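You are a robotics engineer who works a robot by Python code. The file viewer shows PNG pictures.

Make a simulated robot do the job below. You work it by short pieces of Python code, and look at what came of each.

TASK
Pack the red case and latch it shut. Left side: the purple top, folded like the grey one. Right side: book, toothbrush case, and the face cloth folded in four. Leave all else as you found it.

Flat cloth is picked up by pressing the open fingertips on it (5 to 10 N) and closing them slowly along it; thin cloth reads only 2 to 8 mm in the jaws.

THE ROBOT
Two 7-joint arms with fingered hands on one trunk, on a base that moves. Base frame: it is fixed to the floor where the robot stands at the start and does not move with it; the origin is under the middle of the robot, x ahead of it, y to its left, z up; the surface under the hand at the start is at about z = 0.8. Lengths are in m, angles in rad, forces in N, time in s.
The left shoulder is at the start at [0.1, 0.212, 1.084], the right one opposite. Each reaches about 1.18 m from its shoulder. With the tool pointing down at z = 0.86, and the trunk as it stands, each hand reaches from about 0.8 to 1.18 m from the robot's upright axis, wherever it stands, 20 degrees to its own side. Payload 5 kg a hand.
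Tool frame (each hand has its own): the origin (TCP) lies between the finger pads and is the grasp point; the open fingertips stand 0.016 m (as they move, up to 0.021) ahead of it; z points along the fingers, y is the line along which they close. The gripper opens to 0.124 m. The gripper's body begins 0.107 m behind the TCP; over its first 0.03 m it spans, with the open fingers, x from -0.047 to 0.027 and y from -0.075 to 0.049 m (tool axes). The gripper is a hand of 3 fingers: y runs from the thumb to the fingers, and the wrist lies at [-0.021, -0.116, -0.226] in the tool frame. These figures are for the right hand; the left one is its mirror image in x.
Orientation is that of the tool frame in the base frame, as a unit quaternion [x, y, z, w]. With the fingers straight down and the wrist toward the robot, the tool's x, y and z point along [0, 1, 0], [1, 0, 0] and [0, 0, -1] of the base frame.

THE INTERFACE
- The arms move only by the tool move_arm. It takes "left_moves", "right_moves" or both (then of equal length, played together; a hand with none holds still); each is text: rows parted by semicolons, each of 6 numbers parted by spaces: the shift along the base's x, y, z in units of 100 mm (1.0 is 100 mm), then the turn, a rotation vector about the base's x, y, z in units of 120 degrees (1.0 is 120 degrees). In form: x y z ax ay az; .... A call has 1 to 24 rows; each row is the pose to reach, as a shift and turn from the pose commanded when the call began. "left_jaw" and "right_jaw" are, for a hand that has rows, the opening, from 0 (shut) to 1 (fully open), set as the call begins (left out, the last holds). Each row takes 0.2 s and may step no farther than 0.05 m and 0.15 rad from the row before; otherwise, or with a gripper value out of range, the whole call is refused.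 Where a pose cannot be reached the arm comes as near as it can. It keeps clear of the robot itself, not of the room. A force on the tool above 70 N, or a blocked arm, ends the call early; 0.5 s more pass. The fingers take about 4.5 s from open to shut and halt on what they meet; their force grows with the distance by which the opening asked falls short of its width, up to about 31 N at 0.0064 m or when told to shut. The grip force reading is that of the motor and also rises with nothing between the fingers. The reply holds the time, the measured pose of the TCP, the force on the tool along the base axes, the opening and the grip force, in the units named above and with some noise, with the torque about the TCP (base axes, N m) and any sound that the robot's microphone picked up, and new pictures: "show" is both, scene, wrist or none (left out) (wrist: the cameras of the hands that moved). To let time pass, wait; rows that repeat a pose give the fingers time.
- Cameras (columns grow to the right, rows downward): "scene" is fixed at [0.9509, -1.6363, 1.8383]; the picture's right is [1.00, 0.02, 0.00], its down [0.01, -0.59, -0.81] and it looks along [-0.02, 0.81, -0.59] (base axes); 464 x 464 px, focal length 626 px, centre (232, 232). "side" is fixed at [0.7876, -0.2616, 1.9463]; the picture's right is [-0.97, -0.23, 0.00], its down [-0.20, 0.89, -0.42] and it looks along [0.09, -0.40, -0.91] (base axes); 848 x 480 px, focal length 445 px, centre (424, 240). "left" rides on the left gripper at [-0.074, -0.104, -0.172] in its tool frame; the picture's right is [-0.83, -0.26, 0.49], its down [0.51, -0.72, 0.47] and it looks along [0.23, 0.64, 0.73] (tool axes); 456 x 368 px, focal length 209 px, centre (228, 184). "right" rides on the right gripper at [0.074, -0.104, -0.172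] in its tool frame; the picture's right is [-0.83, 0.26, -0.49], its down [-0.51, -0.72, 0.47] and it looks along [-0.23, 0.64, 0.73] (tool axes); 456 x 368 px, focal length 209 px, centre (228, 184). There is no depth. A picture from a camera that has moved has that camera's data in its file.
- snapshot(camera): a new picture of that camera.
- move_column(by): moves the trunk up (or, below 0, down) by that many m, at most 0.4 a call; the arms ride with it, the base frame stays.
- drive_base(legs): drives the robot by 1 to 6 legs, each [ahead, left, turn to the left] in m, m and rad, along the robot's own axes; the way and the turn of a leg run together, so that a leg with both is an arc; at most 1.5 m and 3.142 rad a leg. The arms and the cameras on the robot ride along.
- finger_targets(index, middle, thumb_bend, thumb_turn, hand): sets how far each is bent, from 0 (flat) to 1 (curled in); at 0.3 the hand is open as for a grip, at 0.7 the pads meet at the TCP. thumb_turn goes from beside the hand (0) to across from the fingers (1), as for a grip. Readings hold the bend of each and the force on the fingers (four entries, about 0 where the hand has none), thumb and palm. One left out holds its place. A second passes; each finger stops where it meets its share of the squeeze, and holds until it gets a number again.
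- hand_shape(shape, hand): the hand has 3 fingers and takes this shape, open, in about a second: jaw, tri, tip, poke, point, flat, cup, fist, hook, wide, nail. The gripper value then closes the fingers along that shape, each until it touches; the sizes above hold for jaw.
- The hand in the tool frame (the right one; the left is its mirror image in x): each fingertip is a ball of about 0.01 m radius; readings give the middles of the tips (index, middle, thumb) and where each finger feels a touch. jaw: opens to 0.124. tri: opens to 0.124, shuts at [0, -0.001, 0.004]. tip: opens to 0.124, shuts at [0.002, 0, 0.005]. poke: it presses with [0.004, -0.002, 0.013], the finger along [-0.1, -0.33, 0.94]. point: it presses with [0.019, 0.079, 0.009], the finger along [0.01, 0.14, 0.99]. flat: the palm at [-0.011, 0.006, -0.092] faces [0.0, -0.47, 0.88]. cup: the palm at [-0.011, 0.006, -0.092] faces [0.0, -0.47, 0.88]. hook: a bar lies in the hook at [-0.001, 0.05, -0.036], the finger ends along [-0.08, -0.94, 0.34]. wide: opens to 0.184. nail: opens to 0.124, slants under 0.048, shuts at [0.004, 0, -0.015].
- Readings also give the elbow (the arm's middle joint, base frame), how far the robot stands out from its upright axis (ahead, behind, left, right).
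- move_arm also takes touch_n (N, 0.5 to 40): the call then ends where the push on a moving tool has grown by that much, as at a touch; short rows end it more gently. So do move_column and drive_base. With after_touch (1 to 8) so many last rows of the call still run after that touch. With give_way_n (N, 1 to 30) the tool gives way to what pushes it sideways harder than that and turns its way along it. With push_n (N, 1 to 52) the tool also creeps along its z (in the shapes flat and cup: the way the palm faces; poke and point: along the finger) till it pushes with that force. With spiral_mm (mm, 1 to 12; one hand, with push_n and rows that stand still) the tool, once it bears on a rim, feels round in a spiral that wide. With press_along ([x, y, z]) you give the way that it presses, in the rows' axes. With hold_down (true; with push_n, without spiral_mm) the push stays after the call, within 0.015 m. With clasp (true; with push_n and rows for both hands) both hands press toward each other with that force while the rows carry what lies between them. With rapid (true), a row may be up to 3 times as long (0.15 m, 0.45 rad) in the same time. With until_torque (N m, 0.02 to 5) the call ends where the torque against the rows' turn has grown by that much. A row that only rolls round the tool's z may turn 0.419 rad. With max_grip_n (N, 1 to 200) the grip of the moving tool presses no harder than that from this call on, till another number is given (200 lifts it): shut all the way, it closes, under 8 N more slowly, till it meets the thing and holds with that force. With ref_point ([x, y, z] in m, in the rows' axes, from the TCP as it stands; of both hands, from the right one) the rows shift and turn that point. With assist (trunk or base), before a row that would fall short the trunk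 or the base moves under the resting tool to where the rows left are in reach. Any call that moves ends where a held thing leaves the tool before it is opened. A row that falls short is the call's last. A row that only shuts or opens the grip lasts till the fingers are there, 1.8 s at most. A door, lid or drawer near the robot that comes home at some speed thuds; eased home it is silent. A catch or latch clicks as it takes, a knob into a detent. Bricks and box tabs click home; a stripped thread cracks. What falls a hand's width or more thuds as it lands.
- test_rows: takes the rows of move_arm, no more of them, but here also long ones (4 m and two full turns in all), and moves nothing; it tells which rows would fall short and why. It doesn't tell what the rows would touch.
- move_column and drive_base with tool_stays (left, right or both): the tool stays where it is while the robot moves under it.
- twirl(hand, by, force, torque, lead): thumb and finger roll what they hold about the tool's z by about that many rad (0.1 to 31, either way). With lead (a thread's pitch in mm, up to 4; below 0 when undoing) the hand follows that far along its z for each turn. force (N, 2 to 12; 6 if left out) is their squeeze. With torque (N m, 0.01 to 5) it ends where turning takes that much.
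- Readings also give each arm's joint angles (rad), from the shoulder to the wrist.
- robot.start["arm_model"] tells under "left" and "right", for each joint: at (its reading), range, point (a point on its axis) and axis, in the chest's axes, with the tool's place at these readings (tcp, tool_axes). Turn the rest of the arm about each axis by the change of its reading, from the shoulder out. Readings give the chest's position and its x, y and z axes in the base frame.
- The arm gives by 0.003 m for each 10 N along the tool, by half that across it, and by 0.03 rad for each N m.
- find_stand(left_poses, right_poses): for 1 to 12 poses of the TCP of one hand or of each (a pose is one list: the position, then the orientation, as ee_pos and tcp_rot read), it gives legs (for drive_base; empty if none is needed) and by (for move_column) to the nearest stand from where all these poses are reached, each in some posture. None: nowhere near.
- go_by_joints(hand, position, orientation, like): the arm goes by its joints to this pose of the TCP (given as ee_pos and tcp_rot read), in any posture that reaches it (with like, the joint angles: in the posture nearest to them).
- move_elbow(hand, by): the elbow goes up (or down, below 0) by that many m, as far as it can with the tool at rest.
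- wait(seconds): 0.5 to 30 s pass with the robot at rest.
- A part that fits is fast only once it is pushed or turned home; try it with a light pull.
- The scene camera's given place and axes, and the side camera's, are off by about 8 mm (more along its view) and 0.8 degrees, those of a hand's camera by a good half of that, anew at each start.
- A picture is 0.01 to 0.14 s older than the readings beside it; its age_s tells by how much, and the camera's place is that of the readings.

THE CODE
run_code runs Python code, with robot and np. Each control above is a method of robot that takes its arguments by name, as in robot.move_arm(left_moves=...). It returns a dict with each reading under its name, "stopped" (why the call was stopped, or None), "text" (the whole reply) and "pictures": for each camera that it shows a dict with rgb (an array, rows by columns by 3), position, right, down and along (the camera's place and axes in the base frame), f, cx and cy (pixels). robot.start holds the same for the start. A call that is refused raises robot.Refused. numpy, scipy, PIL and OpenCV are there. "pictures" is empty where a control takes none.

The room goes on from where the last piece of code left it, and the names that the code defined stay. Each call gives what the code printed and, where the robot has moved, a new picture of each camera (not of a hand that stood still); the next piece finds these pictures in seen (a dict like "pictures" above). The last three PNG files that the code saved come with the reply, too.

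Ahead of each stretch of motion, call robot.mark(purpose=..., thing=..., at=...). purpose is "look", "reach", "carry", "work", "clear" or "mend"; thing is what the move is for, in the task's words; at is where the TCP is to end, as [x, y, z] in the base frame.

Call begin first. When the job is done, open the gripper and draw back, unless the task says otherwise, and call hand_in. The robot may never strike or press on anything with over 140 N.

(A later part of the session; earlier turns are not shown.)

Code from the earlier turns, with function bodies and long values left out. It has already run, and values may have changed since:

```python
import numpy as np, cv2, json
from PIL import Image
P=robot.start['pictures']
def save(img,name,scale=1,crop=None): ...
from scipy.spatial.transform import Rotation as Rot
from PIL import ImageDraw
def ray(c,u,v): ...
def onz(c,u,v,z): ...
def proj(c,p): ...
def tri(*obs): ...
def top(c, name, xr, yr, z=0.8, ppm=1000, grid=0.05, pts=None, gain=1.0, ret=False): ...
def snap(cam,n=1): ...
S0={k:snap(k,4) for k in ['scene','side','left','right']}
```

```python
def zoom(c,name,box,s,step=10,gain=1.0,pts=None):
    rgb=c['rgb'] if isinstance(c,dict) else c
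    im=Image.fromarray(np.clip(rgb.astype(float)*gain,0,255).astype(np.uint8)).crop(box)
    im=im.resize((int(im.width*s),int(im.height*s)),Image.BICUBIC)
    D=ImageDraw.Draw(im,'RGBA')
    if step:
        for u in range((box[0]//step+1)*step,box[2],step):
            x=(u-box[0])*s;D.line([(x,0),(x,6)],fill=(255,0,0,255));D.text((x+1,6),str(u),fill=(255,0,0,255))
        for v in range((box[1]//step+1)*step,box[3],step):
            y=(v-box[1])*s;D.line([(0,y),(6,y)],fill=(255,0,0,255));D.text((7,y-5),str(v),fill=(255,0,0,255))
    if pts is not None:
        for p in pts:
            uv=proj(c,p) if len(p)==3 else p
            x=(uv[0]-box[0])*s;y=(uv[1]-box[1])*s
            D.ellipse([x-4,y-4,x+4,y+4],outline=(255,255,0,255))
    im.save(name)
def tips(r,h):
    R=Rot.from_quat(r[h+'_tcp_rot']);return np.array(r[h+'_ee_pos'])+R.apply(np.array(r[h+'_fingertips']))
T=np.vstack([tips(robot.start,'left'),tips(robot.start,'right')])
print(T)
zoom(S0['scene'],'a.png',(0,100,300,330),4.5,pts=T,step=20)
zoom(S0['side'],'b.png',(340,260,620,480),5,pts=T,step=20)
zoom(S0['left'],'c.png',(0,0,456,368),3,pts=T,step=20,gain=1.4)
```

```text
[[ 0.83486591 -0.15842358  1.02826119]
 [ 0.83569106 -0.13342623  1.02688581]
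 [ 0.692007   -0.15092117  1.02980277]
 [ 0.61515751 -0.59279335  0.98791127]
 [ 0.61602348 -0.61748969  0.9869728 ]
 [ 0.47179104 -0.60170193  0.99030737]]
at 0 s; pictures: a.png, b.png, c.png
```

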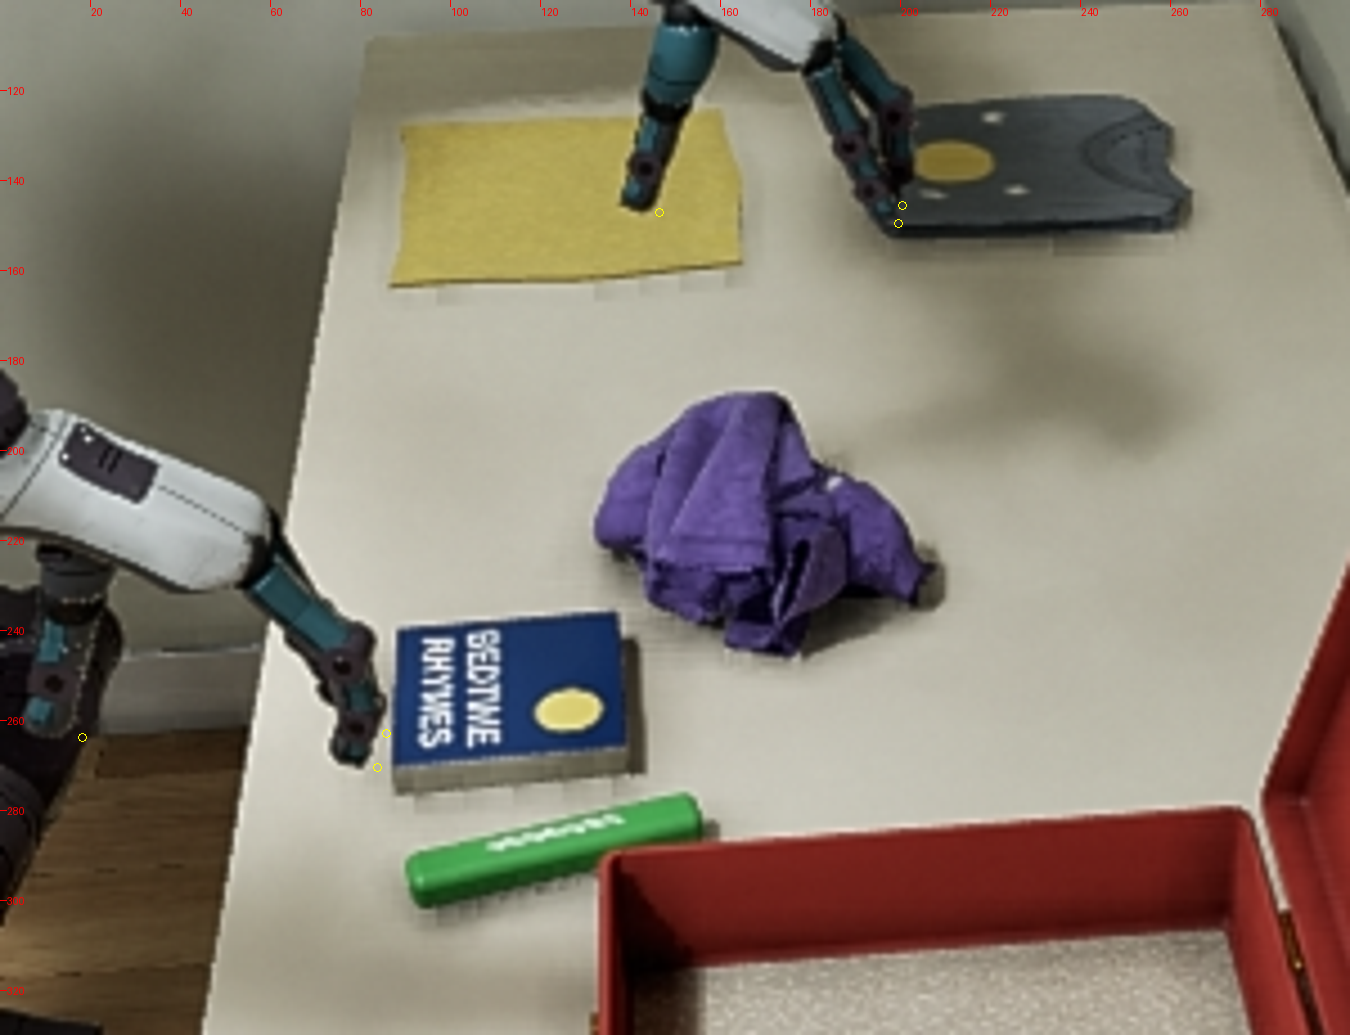

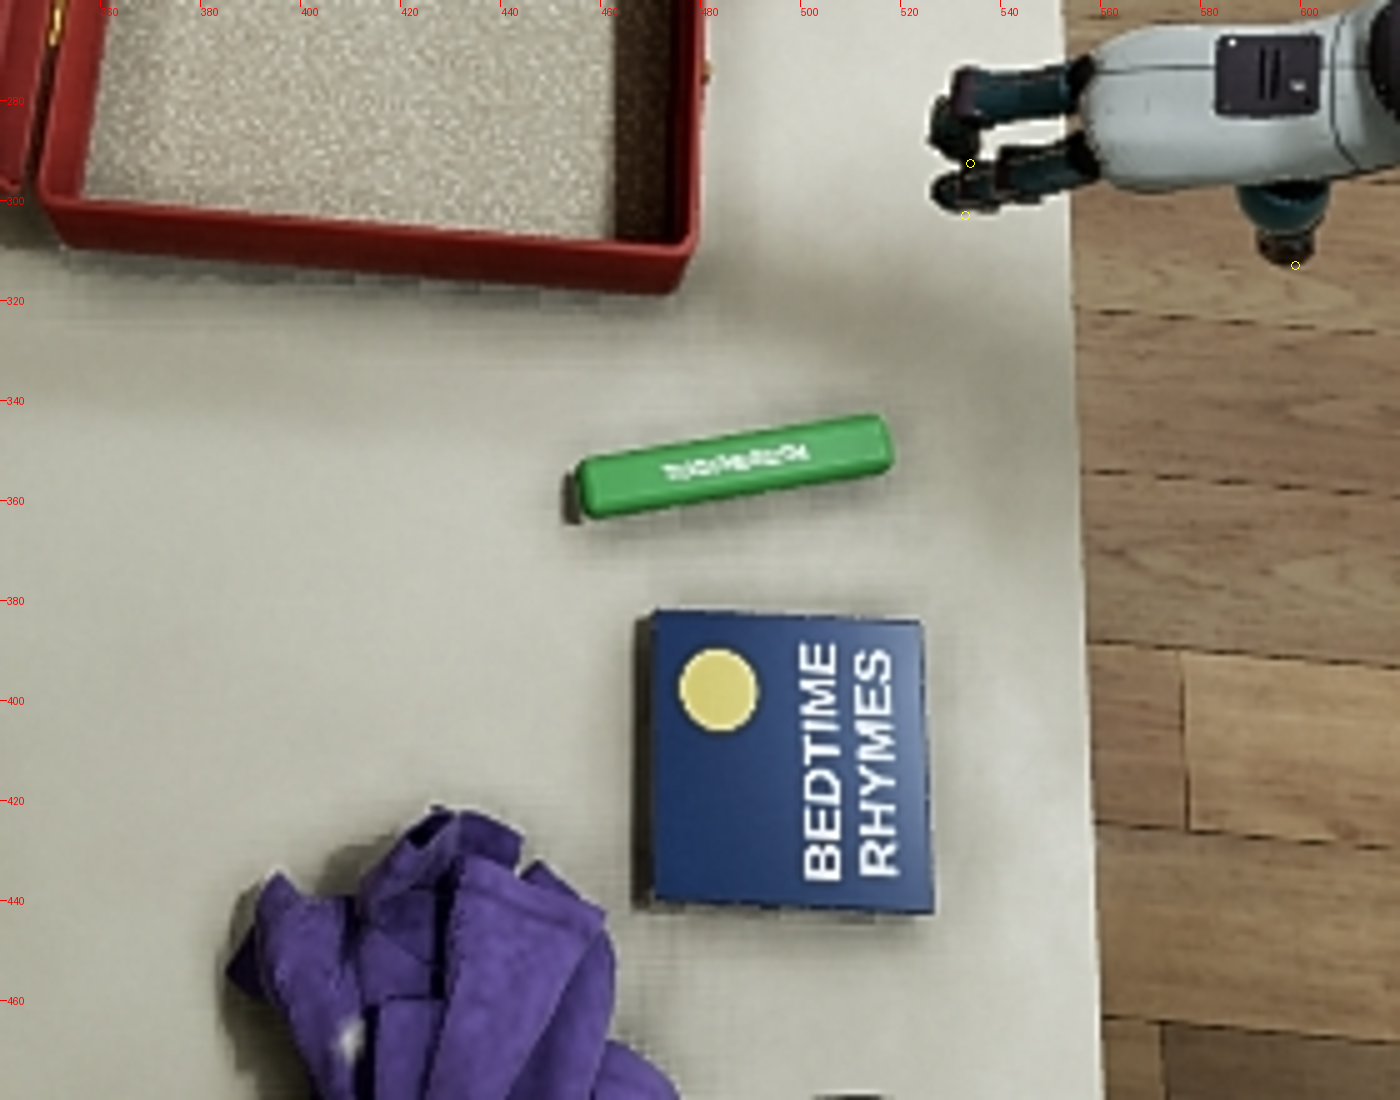

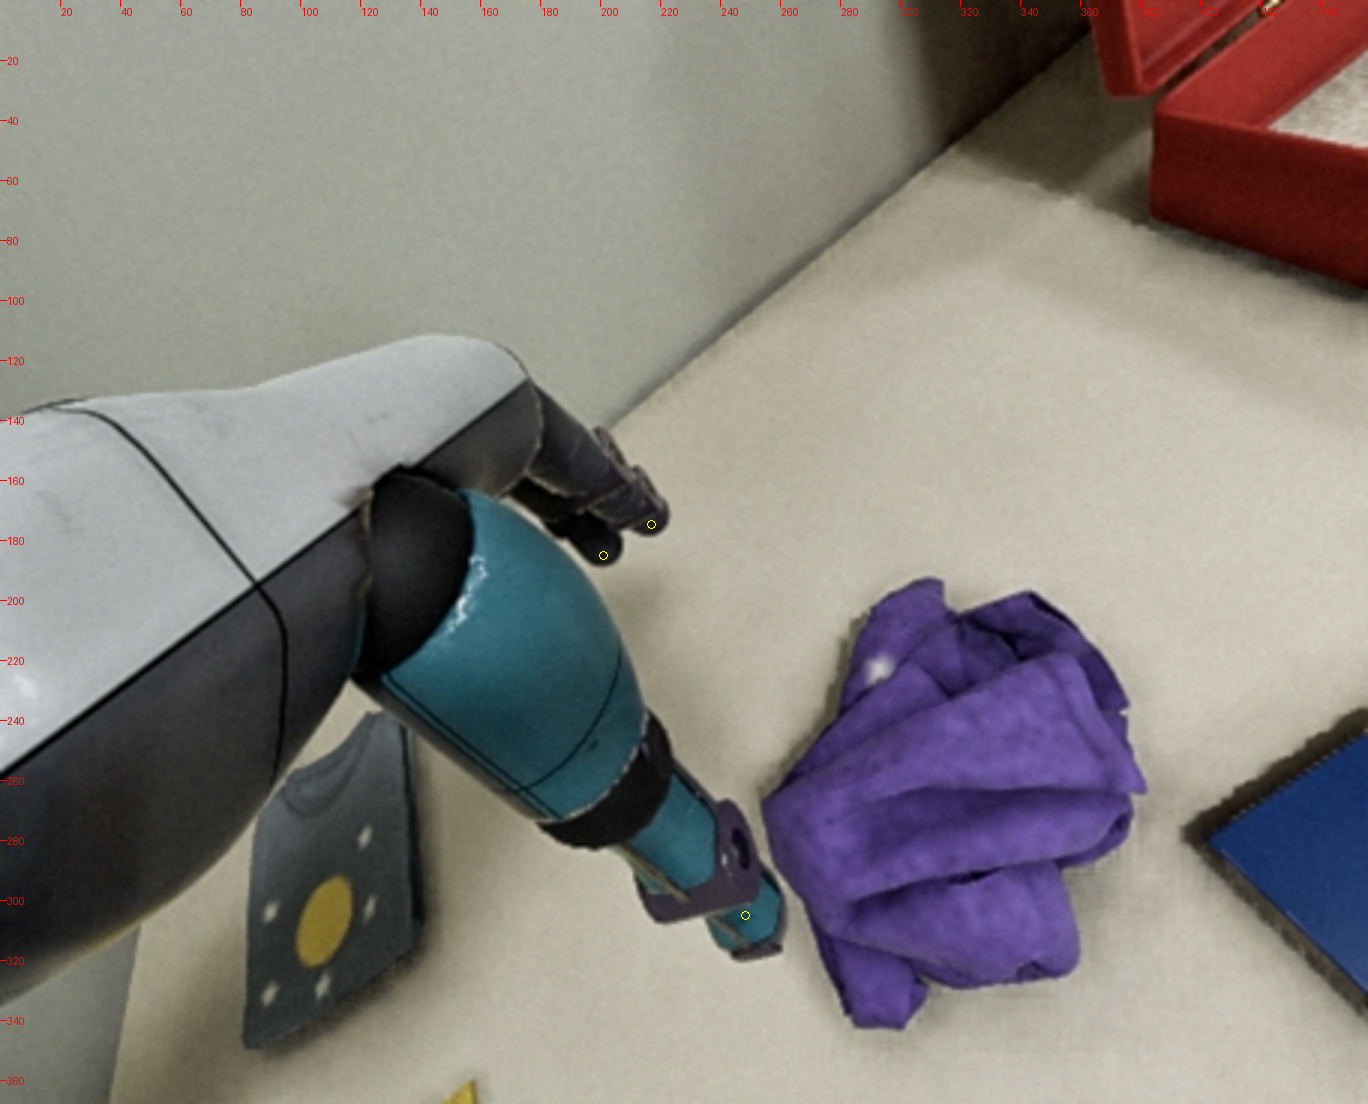

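```python
from scipy.optimize import least_squares
CAMS=['scene','side','left','right']
CORR={k:np.zeros(6) for k in CAMS}
def fix(c,name,corr=None):
    x=CORR[name] if corr is None else corr
    R=np.stack([c['right'],c['down'],c['along']],1).astype(float)
    R2=R@Rot.from_rotvec(x[3:]).as_matrix()
    d=dict(c);d['position']=np.array(c['position'])+R@x[:3];d['right']=R2[:,0];d['down']=R2[:,1];d['along']=R2[:,2]
    return d
OBS=[]
def add(name,c,d,sig=0.7):
    cc={k:v for k,v in c.items() if k!='rgb'}
    for k,uv in d.items(): OBS.append((name,cc,k,np.array(uv,float),sig))
add('scene',S0['scene'],dict(bFL=(137.3,236),bFR=(139.1,265.6),bNR=(87.1,270.2),bNL=(88.4,239.8),bNRb=(87.6,276.4),sun=(126.2,257.6),ps=(185.6,207.3),gsun=(210.7,135.8),g1=(225.8,142.2),g2=(220.4,126),g3=(207.1,142.9),yc=(164.9,158.4),tb=(123.6,284.9),hL=(286.8,308.8),hR=(316,414.8),dF=(298,374.8),dN=(137.2,388.4),cL=(132.4,328),cR=(131.2,440.4)))
add('scene',S0['scene'],dict(Lt=(141.8,143.3),Rm=(77.8,266.7),Rt=(10,259.5)),1.5)
add('side',S0['side'],dict(bFL=(471.2,439.8),bFR=(471.2,382),bNR=(524.2,384.2),bNL=(527,442.6),sun=(483.6,397.8),ps=(409.8,468),tb=(487.2,352.4),hL=(351.75,261.5),hR=(366.75,169),dF=(365.5,209.25),dN=(478.75,217.25),cL=(481.25,274.5),cR=(484.25,181.75)))
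add('side',S0['side'],dict(Ri=(530.6,298),Rm=(531,287.6),Rt=(597.2,309)),1.2)
add('left',S0['left'],dict(bFL=(403.3,280),ps=(293,222.7),gsun=(108,307),g1=(121.7,278.7),g2=(90.3,303.7),g3=(123.3,302.3),yc=(157.7,360)))
add('left',S0['left'],dict(Li=(216,171.7),Lm=(200,182)),1.5)
add('right',S0['right'],dict(bFL=(46.3,107),bFR=(124,140.3),bNR=(91.7,196.7),sun=(96,142),tb=(155.3,170),hL=(262.7,95.7),bNRb=(91,201)))
add('right',S0['right'],dict(Ri=(240,176.7),Rm=(256,185.7)),1.5)
KNOWN={n:(p,np.ones(3)*0.003) for n,p in zip(['Li','Lm','Lt','Ri','Rm','Rt'],T)}
LEVEL=[(['bFL','bFR','bNR','bNL','sun'],0.0007),(['hL','hR'],0.001),(['dF','dN'],0.001),(['cL','cR'],0.001),(['yc','bNRb'],0.002)]
def BA(verbose=True):
    names=sorted({o[2] for o in OBS})
    p0=[]
    for n in names:
        if n in KNOWN: p0.append(KNOWN[n][0])
        else:
            ob=[(o[1],*o[3]) for o in OBS if o[2]==n]
            p0.append(tri(*ob)[0] if len(ob)>1 else onz(*ob[0],0.8))
    x0=np.concatenate([np.concatenate([CORR[k] for k in CAMS]),np.ravel(p0)])
    def res(x):
        r=[];co={k:x[6*i:6*i+6] for i,k in enumerate(CAMS)};pt=dict(zip(names,x[24:].reshape(-1,3)))
        for nm,c,k,uv,s in OBS: r+=list((proj(fix(c,nm,co[nm]),pt[k])-uv)/s)
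        for k in CAMS:
            f=1 if k in('scene','side') else 0.55
            r+=list(co[k][:3]/(np.array([0.005,0.005,0.01])*f))+list(co[k][3:]/(0.009*f))
        for n,(p,s) in KNOWN.items():
            if n in pt: r+=list((pt[n]-p)/s)
        for g,s in LEVEL:
            z=np.array([pt[n][2] for n in g]);r+=list((z-z.mean())/s)
        return np.array(r)
    so=least_squares(res,x0,loss='soft_l1',x_scale=0.01)
    for i,k in enumerate(CAMS): CORR[k]=so.x[6*i:6*i+6]
    pt=dict(zip(names,so.x[24:].reshape(-1,3)))
    if verbose:
        for k in CAMS: print(k,CORR[k].round(4))
        for n in names: print(n,pt[n].round(4),[ (o[0],(proj(fix(o[1],o[0]),pt[n])-o[3]).round(1).tolist()) for o in OBS if o[2]==n])
    return pt
np.set_printoptions(suppress=True,precision=4,linewidth=160)
PT=BA()
```

```text
scene [ 0.0017  0.0039  0.0133 -0.0025  0.0056 -0.0078]
side [ 0.0009  0.0024 -0.0067 -0.0036  0.0012  0.0031]
left [ 0.0004  0.0047  0.0006 -0.0016  0.0021  0.0065]
right [ 0.0001 -0.0022 -0.0061  0.0032  0.0023  0.0077]
Li [ 0.8343 -0.1578  1.0279] [('left', [0.1, -0.3])]
Lm [ 0.8352 -0.1328  1.0267] [('left', [0.1, -0.2])]
Lt [ 0.6915 -0.1512  1.0295] [('scene', [0.4, -0.3])]
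Ri [ 0.6171 -0.5946  0.9887] [('side', [0.4, 0.5]), ('right', [-0.2, 0.1])]
Rm [ 0.6184 -0.6194  0.9882] [('scene', [0.7, -0.1]), ('side', [0.7, 0.5]), ('right', [-0.3, 0.4])]
Rt [ 0.471  -0.6025  0.9902] [('scene', [0.8, -0.1]), ('side', [0.2, 0.1])]
bFL [ 0.6807 -0.2862  0.8221] [('scene', [-0.2, -0.2]), ('side', [-0.1, -0.7]), ('left', [-0.2, 0.3]), ('right', [0.1, -0.1])]
bFR [ 0.703  -0.4113  0.8221] [('scene', [-0.2, 0.1]), ('side', [0.1, -0.1]), ('right', [0.1, -0.4])]
bNL [ 0.5538 -0.3076  0.8222] [('scene', [-0.1, -0.1]), ('side', [-0.1, -0.1])]
bNR [ 0.5769 -0.4351  0.8222] [('scene', [-0.1, 0.5]), ('side', [0.0, -0.2]), ('right', [-0.2, -0.2])]
bNRb [ 0.5768 -0.4346  0.804 ] [('scene', [0.4, -0.3]), ('right', [0.0, 0.3])]
cL [ 0.7291 -0.6733  0.8653] [('scene', [-0.0, 0.1]), ('side', [-0.1, 0.0])]
cR [ 0.7683 -0.9518  0.8651] [('scene', [-0.0, -0.0]), ('side', [-0.0, -0.1])]
dF [ 1.0751 -0.792   0.8649] [('scene', [-0.4, -0.1]), ('side', [-0.5, -0.3])]
dN [ 0.763  -0.8357  0.8652] [('scene', [0.2, 0.2]), ('side', [0.3, 0.2])]
g1 [0.9031 0.2692 0.8117] [('scene', [0.1, -0.1]), ('left', [0.1, 0.0])]
g2 [0.8806 0.3823 0.8149] [('scene', [0.0, -0.0]), ('left', [0.0, 0.0])]
g3 [0.84   0.2543 0.8153] [('scene', [-0.0, 0.0]), ('left', [-0.0, -0.0])]
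gsun [0.8495 0.3135 0.8116] [('scene', [0.0, -0.1]), ('left', [0.1, 0.0])]
hL [ 1.0604 -0.6259  0.8867] [('scene', [-0.1, -0.1]), ('side', [-0.1, 0.1]), ('right', [0.4, 0.0])]
hR [ 1.0995 -0.9047  0.887 ] [('scene', [-0.0, 0.1]), ('side', [-0.1, 0.2])]
ps [ 0.8051 -0.1984  0.8586] [('scene', [0.0, -0.2]), ('side', [-0.3, 0.1]), ('left', [0.3, 0.1])]
sun [ 0.6673 -0.3811  0.8224] [('scene', [0.4, 0.2]), ('side', [0.1, 0.3]), ('right', [0.0, 0.2])]
tb [ 0.6769 -0.4893  0.8246] [('scene', [-0.1, 0.2]), ('side', [0.1, 0.0]), ('right', [-0.0, -0.2])]
yc [0.7051 0.1631 0.8038] [('scene', [-0.4, 0.2]), ('left', [-0.2, -0.2])]
at 0 s; pictures: none, as the robot has not moved
```

```python
def shot(cam,n=2): return fix(snap(cam,n),cam)
C={k:fix(S0[k],k) for k in CAMS}
top(C['scene'],'t1.png',(0.35,1.3),(-0.6,0.7),z=0.802,ppm=1000,grid=0.1)
zoom(C['scene'],'a.png',(270,130,440,350),5.5,step=10)
zoom(C['side'],'b.png',(240,45,330,215),7,step=10)
sc=C['scene'];sd=C['side']
for n,(u,v) in dict(yNR=(86.7,163.5),yFR=(164.9,158.4),yFL=(160.4,124.4),yNL=(89.3,128.2),tNL=(81.8,108.4),tFL=(281.6,100.4)).items(): print(n,onz(sc,u,v,0.802))
print('table',onz(sd,548,151,0.802),onz(sd,560,478,0.802),onz(sd,228,478,0.802))
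```

```text
yNR [0.4572 0.1251 0.802 ]
yFR [0.7058 0.1675 0.802 ]
yFL [0.6636 0.4118 0.802 ]
yNL [0.4151 0.3723 0.802 ]
tNL [0.3542 0.5322 0.802 ]
tFL [1.1091 0.6345 0.802 ]
table [ 0.5924 -1.1463  0.802 ] [ 0.4666 -0.2519  0.802 ] [ 1.205  -0.0837  0.802 ]
at 0 s; pictures: t1.png, a.png, b.png
```

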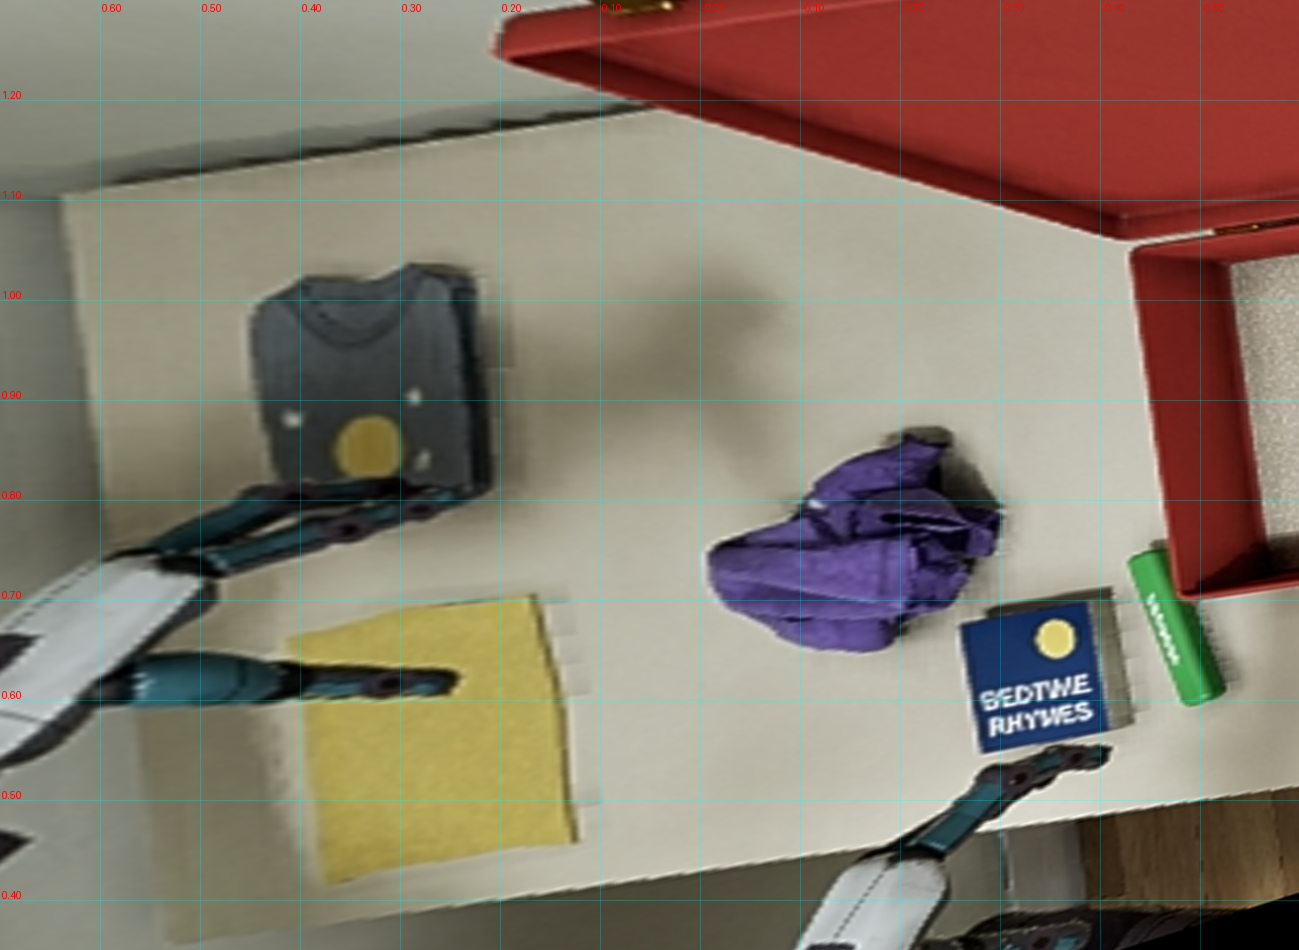

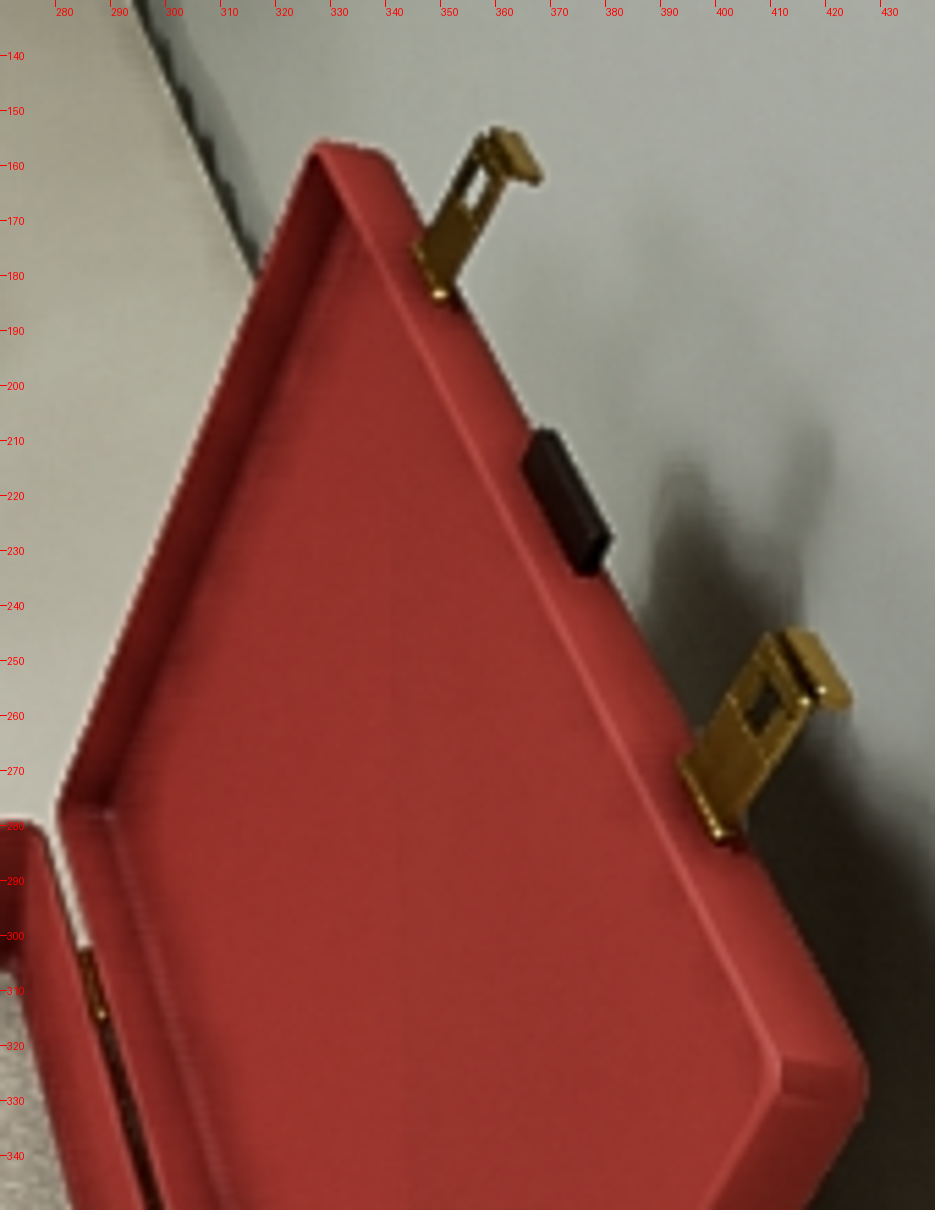

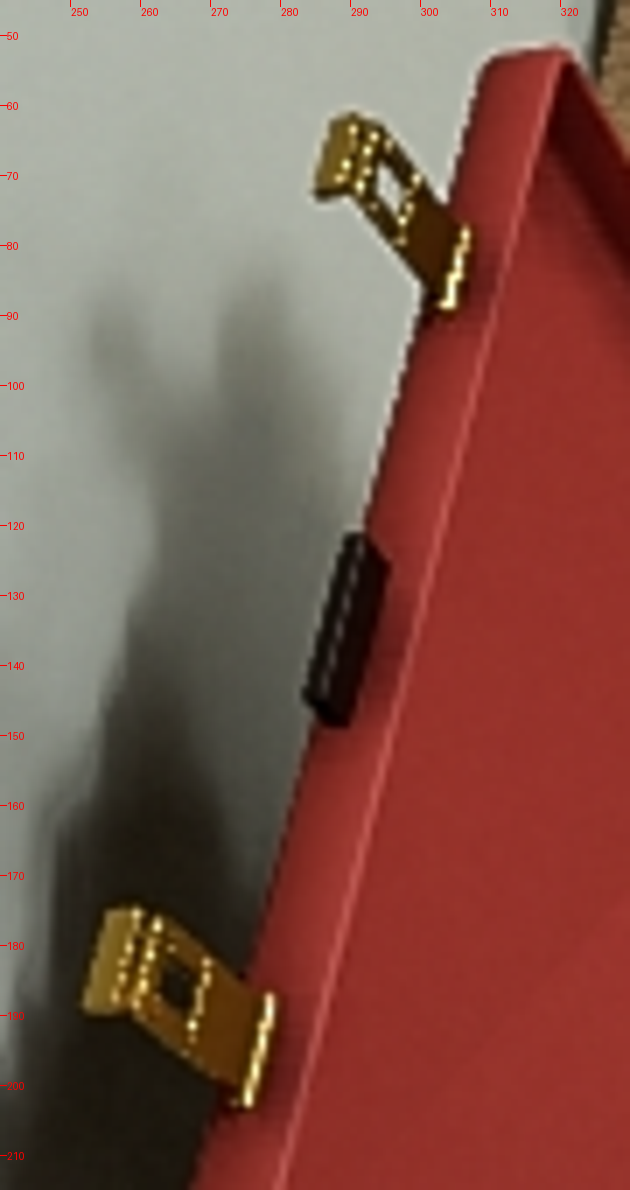

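```python
TH=np.radians(8.0)
RT=Rot.from_euler('z',TH)
def W(a,b=None,z=None):
    p=np.array(a,float) if b is None else np.array([a,b,z],float)
    return RT.apply(p)
def Tb(p): return RT.inv().apply(np.asarray(p,float))
AM=robot.start['arm_model']
def rotm(ax,t):
    K=np.array([[0,-ax[2],ax[1]],[ax[2],0,-ax[0]],[-ax[1],ax[0],0]]);return np.eye(3)+np.sin(t)*K+(1-np.cos(t))*K@K
ARM={}
for h in('left','right'):
    m=AM[h];ax=np.array(m['axis']);ax/=np.linalg.norm(ax,axis=1)[:,None]
    ARM[h]=dict(at=np.array(m['at']),rng=np.array(m['range']),pt=np.array(m['point']),ax=ax,tcp=np.array(m['tcp']),R=Rot.from_matrix(np.array(m['tool_axes']).T).as_matrix())
def fk(h,q,chest):
    m=ARM[h];R=chest[1].copy();t=chest[0].copy();pts=[];axs=[]
    for i in range(7):
        pts.append(R@m['pt'][i]+t);axs.append(R@m['ax'][i])
        Ri=rotm(m['ax'][i],q[i]-m['at'][i]);t=t+R@(m['pt'][i]-Ri@m['pt'][i]);R=R@Ri
    return R@m['tcp']+t,R@m['R'],np.array(pts),np.array(axs)
def chest_of(r): return (np.array(r['chest position']),np.array(r['chest axes']).T)
def ik(h,p,Rm,q0,chest,it=60,center=0.0):
    q=np.array(q0,float);rg=ARM[h]['rng']
    for k in range(it):
        pp,RR,pts,axs=fk(h,q,chest)
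        e=np.concatenate([p-pp,0.3*Rot.from_matrix(Rm@RR.T).as_rotvec()])
        if np.linalg.norm(e)<3e-4 and k>(5 if center else -1): break
        J=np.vstack([np.cross(axs,pp-pts).T,0.3*axs.T])
        free=np.ones(7)
        for _ in range(2):
            Jf=J*free;Ji=Jf.T@np.linalg.inv(Jf@Jf.T+1e-4*np.eye(6));dq=Ji@e
            if center:
                mid=rg.mean(1);hw=(rg[:,1]-rg[:,0])/2;g=-((q-mid)/hw)**5
                dq+=(np.eye(7)-Ji@Jf)@(g*center*free)
            free=np.where(((q<=rg[:,0]+0.051)&(dq<0))|((q>=rg[:,1]-0.051)&(dq>0)),0,free)
        dq*=min(1,0.3/max(1e-9,np.abs(dq).max()));q=np.clip(q+dq,rg[:,0]+0.05,rg[:,1]-0.05)
    return q,np.linalg.norm(e)
st=robot.start;ch=chest_of(st)
for h in ARM:
    p,R,pts,_=fk(h,st[h+'_joint angles'],ch);print(h,p,st[h+'_ee_pos']);print(pts)
DOWN=Rot.from_matrix(np.array([[0,1,0],[1,0,0],[0,0,-1]]).T)
def ori(yaw=0,pitch=0,roll=0):
    # yaw (deg) in the table frame; pitch>0: fingers tilt forward (away from the wrist); roll about the forward axis
    return RT*Rot.from_euler('z',yaw,degrees=True)*Rot.from_euler('x',roll,degrees=True)*Rot.from_euler('y',-pitch,degrees=True)*DOWN
for k,v in PT.items(): print(k,Tb(v))
# lid
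for n,o in dict(latchL_h=((sc,347.5,179.5),(sd,276.5,195)),latchR_h=((sc,397.3,275.5),(sd,305,83.5)),latchL_t=((sc,360,157.5),(sd,259,182)),latchR_t=((sc,414.5,251),(sd,290.5,67)),latchL_l=((sc,366,160),(sd,253.5,182.3)),latchR_l=((sc,420.5,251.5),(sd,286,67.7)),lidL=((sc,327.5,157),(sd,273.5,245.5)),lidR=((sc,411,325),(sd,320,53)),grip=((sc,375,217.5),(sd,286.5,133))).items():
    p,e=tri(*o);print(n,Tb(p),np.round(e,4))
for n,(u,v) in dict(NL=(479,309.5),FL=(347.5,299.5),FR=(372,140),NR=(484.5,147)).items(): print(n,Tb(onz(sd,u,v,0.886)))
print('tb',Tb(onz(sd,455.5,357.8,0.82)),Tb(onz(sd,518.3,348.3,0.82)),Tb(onz(sd,487,347.2,0.815)),Tb(onz(sd,488,358.7,0.815)))
```

```text
left [ 0.7641 -0.1492  1.0322] [0.7636, -0.1501, 1.032]
[[ 0.0995  0.128   1.0837]
 [ 0.0995  0.2118  1.0837]
 [ 0.238   0.2464  1.0988]
 [ 0.5685  0.2931  1.1434]
 [ 0.6179  0.1618  1.1831]
 [ 0.6477 -0.1276  1.2574]
 [ 0.6809 -0.1276  1.2135]]
right [ 0.544  -0.6023  0.9914] [0.5441, -0.602, 0.992]
[[ 0.0995 -0.1279  1.0837]
 [ 0.0996 -0.2116  1.0837]
 [ 0.0761 -0.3042  1.1907]
 [ 0.0517 -0.5374  1.4325]
 [ 0.1783 -0.5844  1.3776]
 [ 0.4292 -0.6241  1.2173]
 [ 0.4622 -0.624   1.1732]]
Li [ 0.8042 -0.2724  1.0279]
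Lm [ 0.8086 -0.2478  1.0267]
Lt [ 0.6637 -0.246   1.0295]
Ri [ 0.5284 -0.6747  0.9887]
Rm [ 0.5262 -0.6995  0.9882]
Rt [ 0.3826 -0.6622  0.9902]
bFL [ 0.6343 -0.3782  0.8221]
bFR [ 0.6389 -0.5052  0.8221]
bNL [ 0.5056 -0.3817  0.8222]
bNR [ 0.5108 -0.5112  0.8222]
bNRb [ 0.5107 -0.5107  0.804 ]
cL [ 0.6283 -0.7683  0.8653]
cR [ 0.6284 -1.0495  0.8651]
dF [ 0.9544 -0.9339  0.8649]
dN [ 0.6393 -0.9337  0.8652]
g1 [0.9317 0.1409 0.8117]
g2 [0.9252 0.2561 0.8149]
g3 [0.8673 0.1349 0.8153]
gsun [0.8849 0.1922 0.8116]
hL [ 0.963  -0.7674  0.8867]
hR [ 0.9629 -1.0489  0.887 ]
ps [ 0.7697 -0.3085  0.8586]
sun [ 0.6078 -0.4703  0.8224]
tb [ 0.6022 -0.5787  0.8246]
yc [0.7209 0.0634 0.8038]
latchL_h [ 1.0595 -0.7684  1.21  ] [0.0005 0.0005]
latchR_h [ 1.0603 -1.0489  1.2094] [0.0003 0.0003]
latchL_t [ 1.0778 -0.7676  1.2558] [0.0004 0.0004]
latchR_t [ 1.0793 -1.0484  1.255 ] [0.0001 0.0001]
latchL_l [ 1.0898 -0.7689  1.2507] [0.0007 0.0007]
latchR_l [ 1.0893 -1.0479  1.2528] [0. 0.]
lidL [ 1.0459 -0.6675  1.202 ] [0.0004 0.0004]
lidR [ 1.0471 -1.1477  1.2027] [0.0007 0.0007]
grip [ 1.0679 -0.9078  1.2188] [0. 0.]
NL [ 0.6329 -0.6691  0.886 ]
FL [ 0.9582 -0.6671  0.886 ]
FR [ 0.9615 -1.151   0.886 ]
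NR [ 0.6332 -1.1538  0.886 ]
tb [ 0.6803 -0.5597  0.82  ] [ 0.5244 -0.5963  0.82  ] [ 0.6022 -0.5934  0.815 ] [ 0.599  -0.5652  0.815 ]
at 0 s; pictures: none, as the robot has not moved
```

```python
rng=np.random.default_rng(0)
def mkchest(x,z,pitch,base=(0,0,0)):
    Rb=Rot.from_euler('z',base[2]).as_matrix()
    return (Rb@np.array([x,0,z])+np.array([base[0],base[1],0]),Rb@Rot.from_euler('y',pitch,degrees=True).as_matrix())
def sols(h,p,Rm,chest,n=12):
    out=[];rg=ARM[h]['rng']
    for i in range(n):
        q0=rng.uniform(rg[:,0]+.2,rg[:,1]-.2)
        q,e=ik(h,p,Rm,q0,chest,it=80,center=0.05)
        if e<2e-3:
            pts=fk(h,q,chest)[2];out.append((q,pts[3],np.minimum(q-rg[:,0],rg[:,1]-q).min()))
    return out
import time
t0=time.time()
for z,pit in((1.0955,36),(1.33,15)):
    chx=mkchest(0.083,z,pit)
    print('chest',z)
    for y in(0.1,-0.15,-0.5):
        row=[]
        for x in(0.5,0.6,0.7,0.8,0.9,1.0,1.1,1.2):
            s=[o for o in sols('right',np.array([x,y,0.82]),DOWN.as_matrix(),chx,6) if o[1][2]>1.0]
            row.append('%.2f'%max([o[2] for o in s]) if s else ' -- ')
        print(y,row)
print(time.time()-t0)
print(robot.find_stand(right_poses=[list(W(0.572,-0.444,0.82))+list(ori().as_quat()),list(W(0.8,-1.035,0.83))+list(ori().as_quat()),list(W(0.602,-0.578,0.82))+list(ori(90).as_quat())]))
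```

```text
chest 1.0955
0.1 ['0.08', ' -- ', '0.48', '0.29', ' -- ', ' -- ', ' -- ', ' -- ']
-0.15 [' -- ', '0.08', '0.33', '0.59', '0.66', ' -- ', '0.18', ' -- ']
-0.5 ['0.16', '0.35', '0.49', '0.38', '0.44', '0.31', ' -- ', ' -- ']
chest 1.33
0.1 ['0.16', '0.32', '0.61', '0.10', '0.61', '0.40', ' -- ', ' -- ']
-0.15 [' -- ', '0.29', '0.51', '0.18', ' -- ', '0.69', ' -- ', ' -- ']
-0.5 ['0.37', '0.53', '0.74', '0.13', '1.04', '0.14', ' -- ', ' -- ']
4.344144582748413
{'stopped': None, 'text': 'legs: [[0.075, -0.375, 0.0]]\nby: 0.0', 'legs': [[0.075, -0.375, 0.0]], 'by': 0.0, 'pictures': {}}
at 0 s; pictures: scene, side
```

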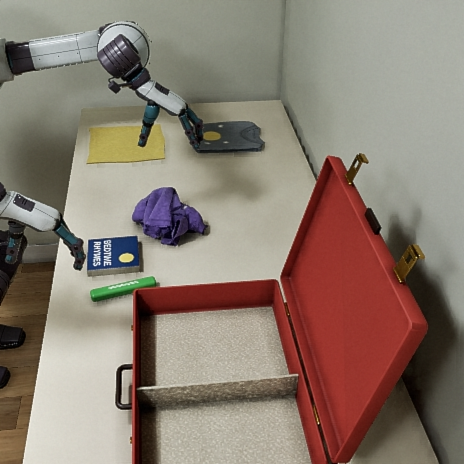

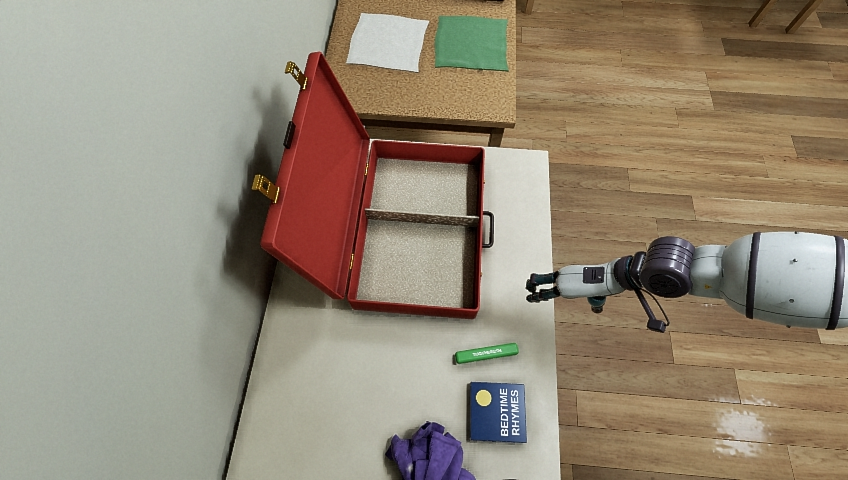

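```python
def ikc(h,p,Rm,q0,chest,n=25,g=0.15):
    # solve, then slide along the self-motion away from the joint limits
    rg=ARM[h]['rng'];mid=rg.mean(1);hw=(rg[:,1]-rg[:,0])/2
    q,e=ik(h,p,Rm,q0,chest,it=80)
    if e>2e-3: return q,e
    cost=lambda q:(((q-mid)/hw)**6).sum()
    for k in range(n):
        pp,RR,pts,axs=fk(h,q,chest);J=np.vstack([np.cross(axs,pp-pts).T,axs.T]);nv=np.linalg.svd(J)[2][-1]
        s=-np.sign(nv@(((q-mid)/hw)**5/hw));q2,e2=ik(h,p,Rm,q+s*g*nv,chest,it=15)
        if e2<2e-3 and cost(q2)<cost(q)-1e-5: q,e=q2,e2
        else:
            g/=2
            if g<0.03:break
    return q,e
def marg(h,q): rg=ARM[h]['rng'];return np.minimum(q-rg[:,0],rg[:,1]-q).min()
def sols(h,p,Rm,chest,n=12):
    out=[];rg=ARM[h]['rng']
    for i in range(n):
        q,e=ikc(h,p,Rm,rng.uniform(rg[:,0]+.2,rg[:,1]-.2),chest)
        if e<2e-3 and not any(np.abs(q-o[0]).max()<0.2 for o in out): out.append((q,fk(h,q,chest)[2][3],marg(h,q)))
    return sorted(out,key=lambda o:-o[2])
for z,pit in((1.0955,36),(1.33,15)):
    chx=mkchest(0.083,z,pit)
    print('chest',z)
    for x,y in((0.6,-0.15),(0.8,-0.15),(1.0,-0.15),(1.1,-0.15),(1.15,-0.15)):
        for o in sols('right',np.array([x,y,0.82]),DOWN.as_matrix(),chx,14): print(x,y,o[0].round(2),o[1].round(2),round(o[2],2))
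```

```text
chest 1.0955
0.6 -0.15 [ 2.01  1.02 -1.47  2.43  0.82 -1.5   1.42] [ 0.38 -0.6   1.03] 0.08
0.6 -0.15 [-0.45  2.24  0.91  2.43 -2.27  1.18 -1.44] [ 0.39 -0.57  1.21] 0.08
0.6 -0.15 [ 2.08  1.02 -1.55  2.43 -2.31  1.47 -1.7 ] [ 0.38 -0.6   1.05] 0.08
0.8 -0.15 [ 1.97  0.83 -1.37  1.92  0.87 -1.35  1.11] [ 0.44 -0.54  1.01] 0.59
0.8 -0.15 [ 2.12  0.84 -1.56  1.92 -2.22  1.26 -1.96] [ 0.44 -0.54  1.06] 0.59
0.8 -0.15 [-0.62  2.37  1.08  1.92  1.03 -1.01  1.37] [ 0.45 -0.52  1.18] 0.2
0.8 -0.15 [-0.61  2.38  1.05  1.92 -2.11  1.   -1.76] [ 0.45 -0.52  1.19] 0.19
0.8 -0.15 [ 1.25 -0.37  0.21  1.92  2.78  1.8   2.82] [ 0.39 -0.05  0.74] 0.03
1.0 -0.15 [ 1.94  0.52 -1.2   1.26  0.87 -1.22  0.72] [ 0.52 -0.42  0.99] 0.78
1.0 -0.15 [ 2.19  0.55 -1.64  1.26 -2.03  1.03 -2.28] [ 0.53 -0.43  1.08] 0.72
1.1 -0.15 [ 2.    0.26 -1.09  0.72  0.86 -1.1   0.43] [ 0.56 -0.3   1.01] 0.66
1.1 -0.15 [ 2.17  0.3  -1.62  0.72 -1.85  0.93 -2.61] [ 0.57 -0.32  1.07] 0.39
1.1 -0.15 [ 2.31 -0.36  2.04  0.72  1.43  0.77  2.71] [ 0.56 -0.08  1.12] 0.05
1.1 -0.15 [ 2.31 -0.36  2.04  0.72 -1.71 -0.77 -0.43] [ 0.56 -0.08  1.12] 0.05
1.1 -0.15 [ 2.   -0.36  1.1   0.72  2.19  1.07  2.81] [ 0.55 -0.08  1.01] 0.05
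chest 1.33
0.6 -0.15 [ 0.86  0.91 -1.17  2.22  0.27 -1.34  1.26] [ 0.29 -0.57  1.07] 0.29
0.6 -0.15 [ 1.56  0.91 -1.99  2.22 -2.81  1.2  -1.43] [ 0.41 -0.57  1.23] 0.05
0.8 -0.15 [ 1.11  0.73 -1.2   1.75  0.48 -1.16  1.06] [ 0.4  -0.51  1.08] 0.77
0.8 -0.15 [ 1.47  0.76 -1.68  1.75 -2.57  1.02 -1.81] [ 0.45 -0.52  1.19] 0.3
1.0 -0.15 [ 1.27  0.41 -1.11  1.06  0.64 -0.96  0.69] [ 0.49 -0.37  1.1 ] 0.81
1.0 -0.15 [ 1.6   0.44 -1.81  1.06 -2.17  0.72 -2.15] [ 0.54 -0.39  1.22] 0.7
at 0 s; pictures: none, as the robot has not moved
```

```python
from scipy.spatial.transform import Slerp
ST=dict(robot.start)
def upd(r,show=True):
    global ST
    ST.update({k:v for k,v in r.items() if k not in('pictures',)})
    if show: status(r)
    return r
def pos(h): return Tb(ST[h+'_ee_pos'])
def rot(h): return Rot.from_quat(ST[h+'_tcp_rot'])
def ypr(h):
    e=(RT.inv()*rot(h)*DOWN.inv()).as_euler('ZXY',degrees=True);return np.array([e[0],-e[2],e[1]])
def status(r=None):
    if r is not None:
        print('t',r.get('time_s'),'stopped:',r.get('stopped'))
        keys=set(k for k in r)
        for line in r.get('text','').split('\n'):
            if line.split(':')[0] not in robot.start and line.strip() and not line.startswith('at '): print('  >',line)
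    for h in('left','right'):
        print(' ',h[0].upper(),pos(h).round(4),'ypr',ypr(h).round(1),'w',ST[h+'_gripper_width'],'g',ST[h+'_gripper_force'],'F',Tb(ST[h+'_ft_force']).round(1),'ff',ST[h+'_finger forces'],'q',np.round(ST[h+'_joint angles'],2))
def mark(purpose,thing,at): robot.mark(purpose=purpose,thing=thing,at=[float(v) for v in W(at)])
def base_to(a,b,head=8.0,**kw):
    x,y,th=ST['robot x, y, heading'];t=W(a,b,0)
    d=Rot.from_euler('z',-th).apply(t-np.array([x,y,0]))
    return upd(robot.drive_base(legs=[[float(d[0]),float(d[1]),float(np.radians(head)-th)]],**kw))
mark('reach','book',(0.572,-0.444,0.815))
r=upd(robot.move_column(by=0.17))
print(ST['chest position'],ST['chest axes'],ST['trunk travel left (down, up)'])
r=base_to(-0.10,-0.33)
print(ST['robot x, y, heading'],Tb(list(ST['robot x, y, heading'][:2])+[0]),ST['chest position'],ST['stands out'])
```

```text
t 2.7 stopped: None
  L [ 0.7366 -0.255   1.1999] ypr [-7.5 -0.2 -0.5] w 0.1237 g 0.0 F [0.2 0.4 0.5] ff [0.0, 0.0, 0.0, 0.0, 0.0, 0.1] q [ 1.83  0.08 -0.93  1.6   0.66 -1.95  1.05]
  R [ 0.4561 -0.6725  1.1598] ypr [-8.  -0.2  0.1] w 0.1237 g 0.1 F [ 0.7 -0.2  0. ] ff [0.0, 0.0, 0.1, 0.0, 0.1, 0.0] q [ 0.49  2.56 -0.65  1.98 -0.04  0.34  2.34]
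[0.053, -0.0001, 1.2572] [[0.8952, 0.0003, -0.4457], [-0.0003, 1.0, 0.0001], [0.4457, 0.0, 0.8952]] [-0.442, 0.121]
t 6.7 stopped: None
  L [ 0.683  -0.4863  1.2018] ypr [-0.1 -0.  -0.5] w 0.1237 g 0.1 F [ 0.2  0.1 -0.1] ff [0.1, 0.0, 0.0, 0.0, 0.0, 0.1] q [ 1.84  0.08 -0.93  1.6   0.66 -1.95  1.05]
  R [ 0.4589 -0.9362  1.1613] ypr [-0.5 -0.2  0.1] w 0.1237 g 0.0 F [ 0.4 -0.2 -0.7] ff [0.1, 0.0, 0.0, 0.0, 0.0, 0.0] q [ 0.49  2.56 -0.65  1.98 -0.04  0.34  2.34]
[-0.0325, -0.3367, 0.131] [-0.079  -0.3289  0.    ] [0.0187, -0.3298, 1.2575] [0.86, 0.26, 0.3, 0.71]
at 7 s; pictures: scene, right, left, side
```

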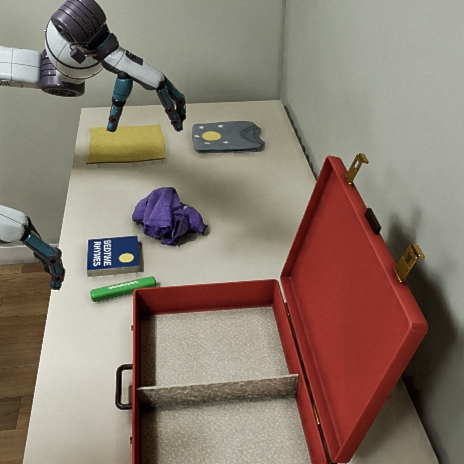

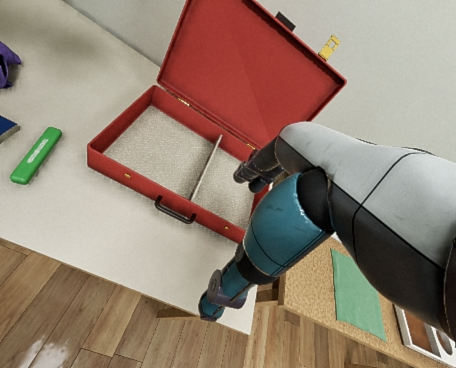

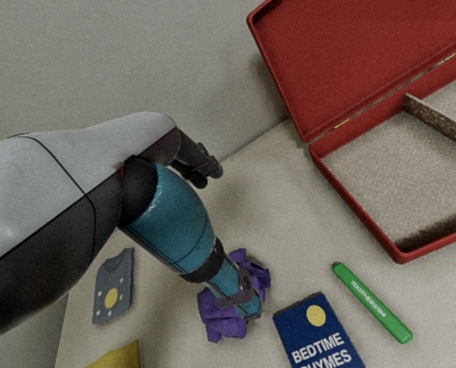

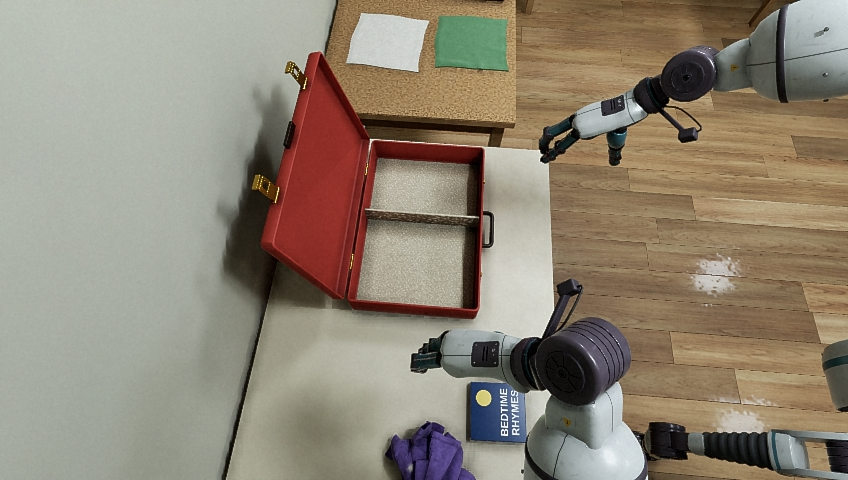

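```python
S1={k:snap(k,4) for k in CAMS};C={k:fix(S1[k],k) for k in CAMS}
T=np.vstack([tips(ST,'left'),tips(ST,'right')])
L=[v for k,v in PT.items() if k[0] not in 'LR']
zoom(C['left'],'a.png',(60,100,456,368),3.3,pts=L,step=20,gain=1.4)
zoom(C['right'],'b.png',(0,0,456,368),2.8,pts=L,step=20)
zoom(C['scene'],'c.png',(70,90,290,180),6,pts=T,step=20)
```

```text
at 7 s; pictures: a.png, b.png, c.png
```

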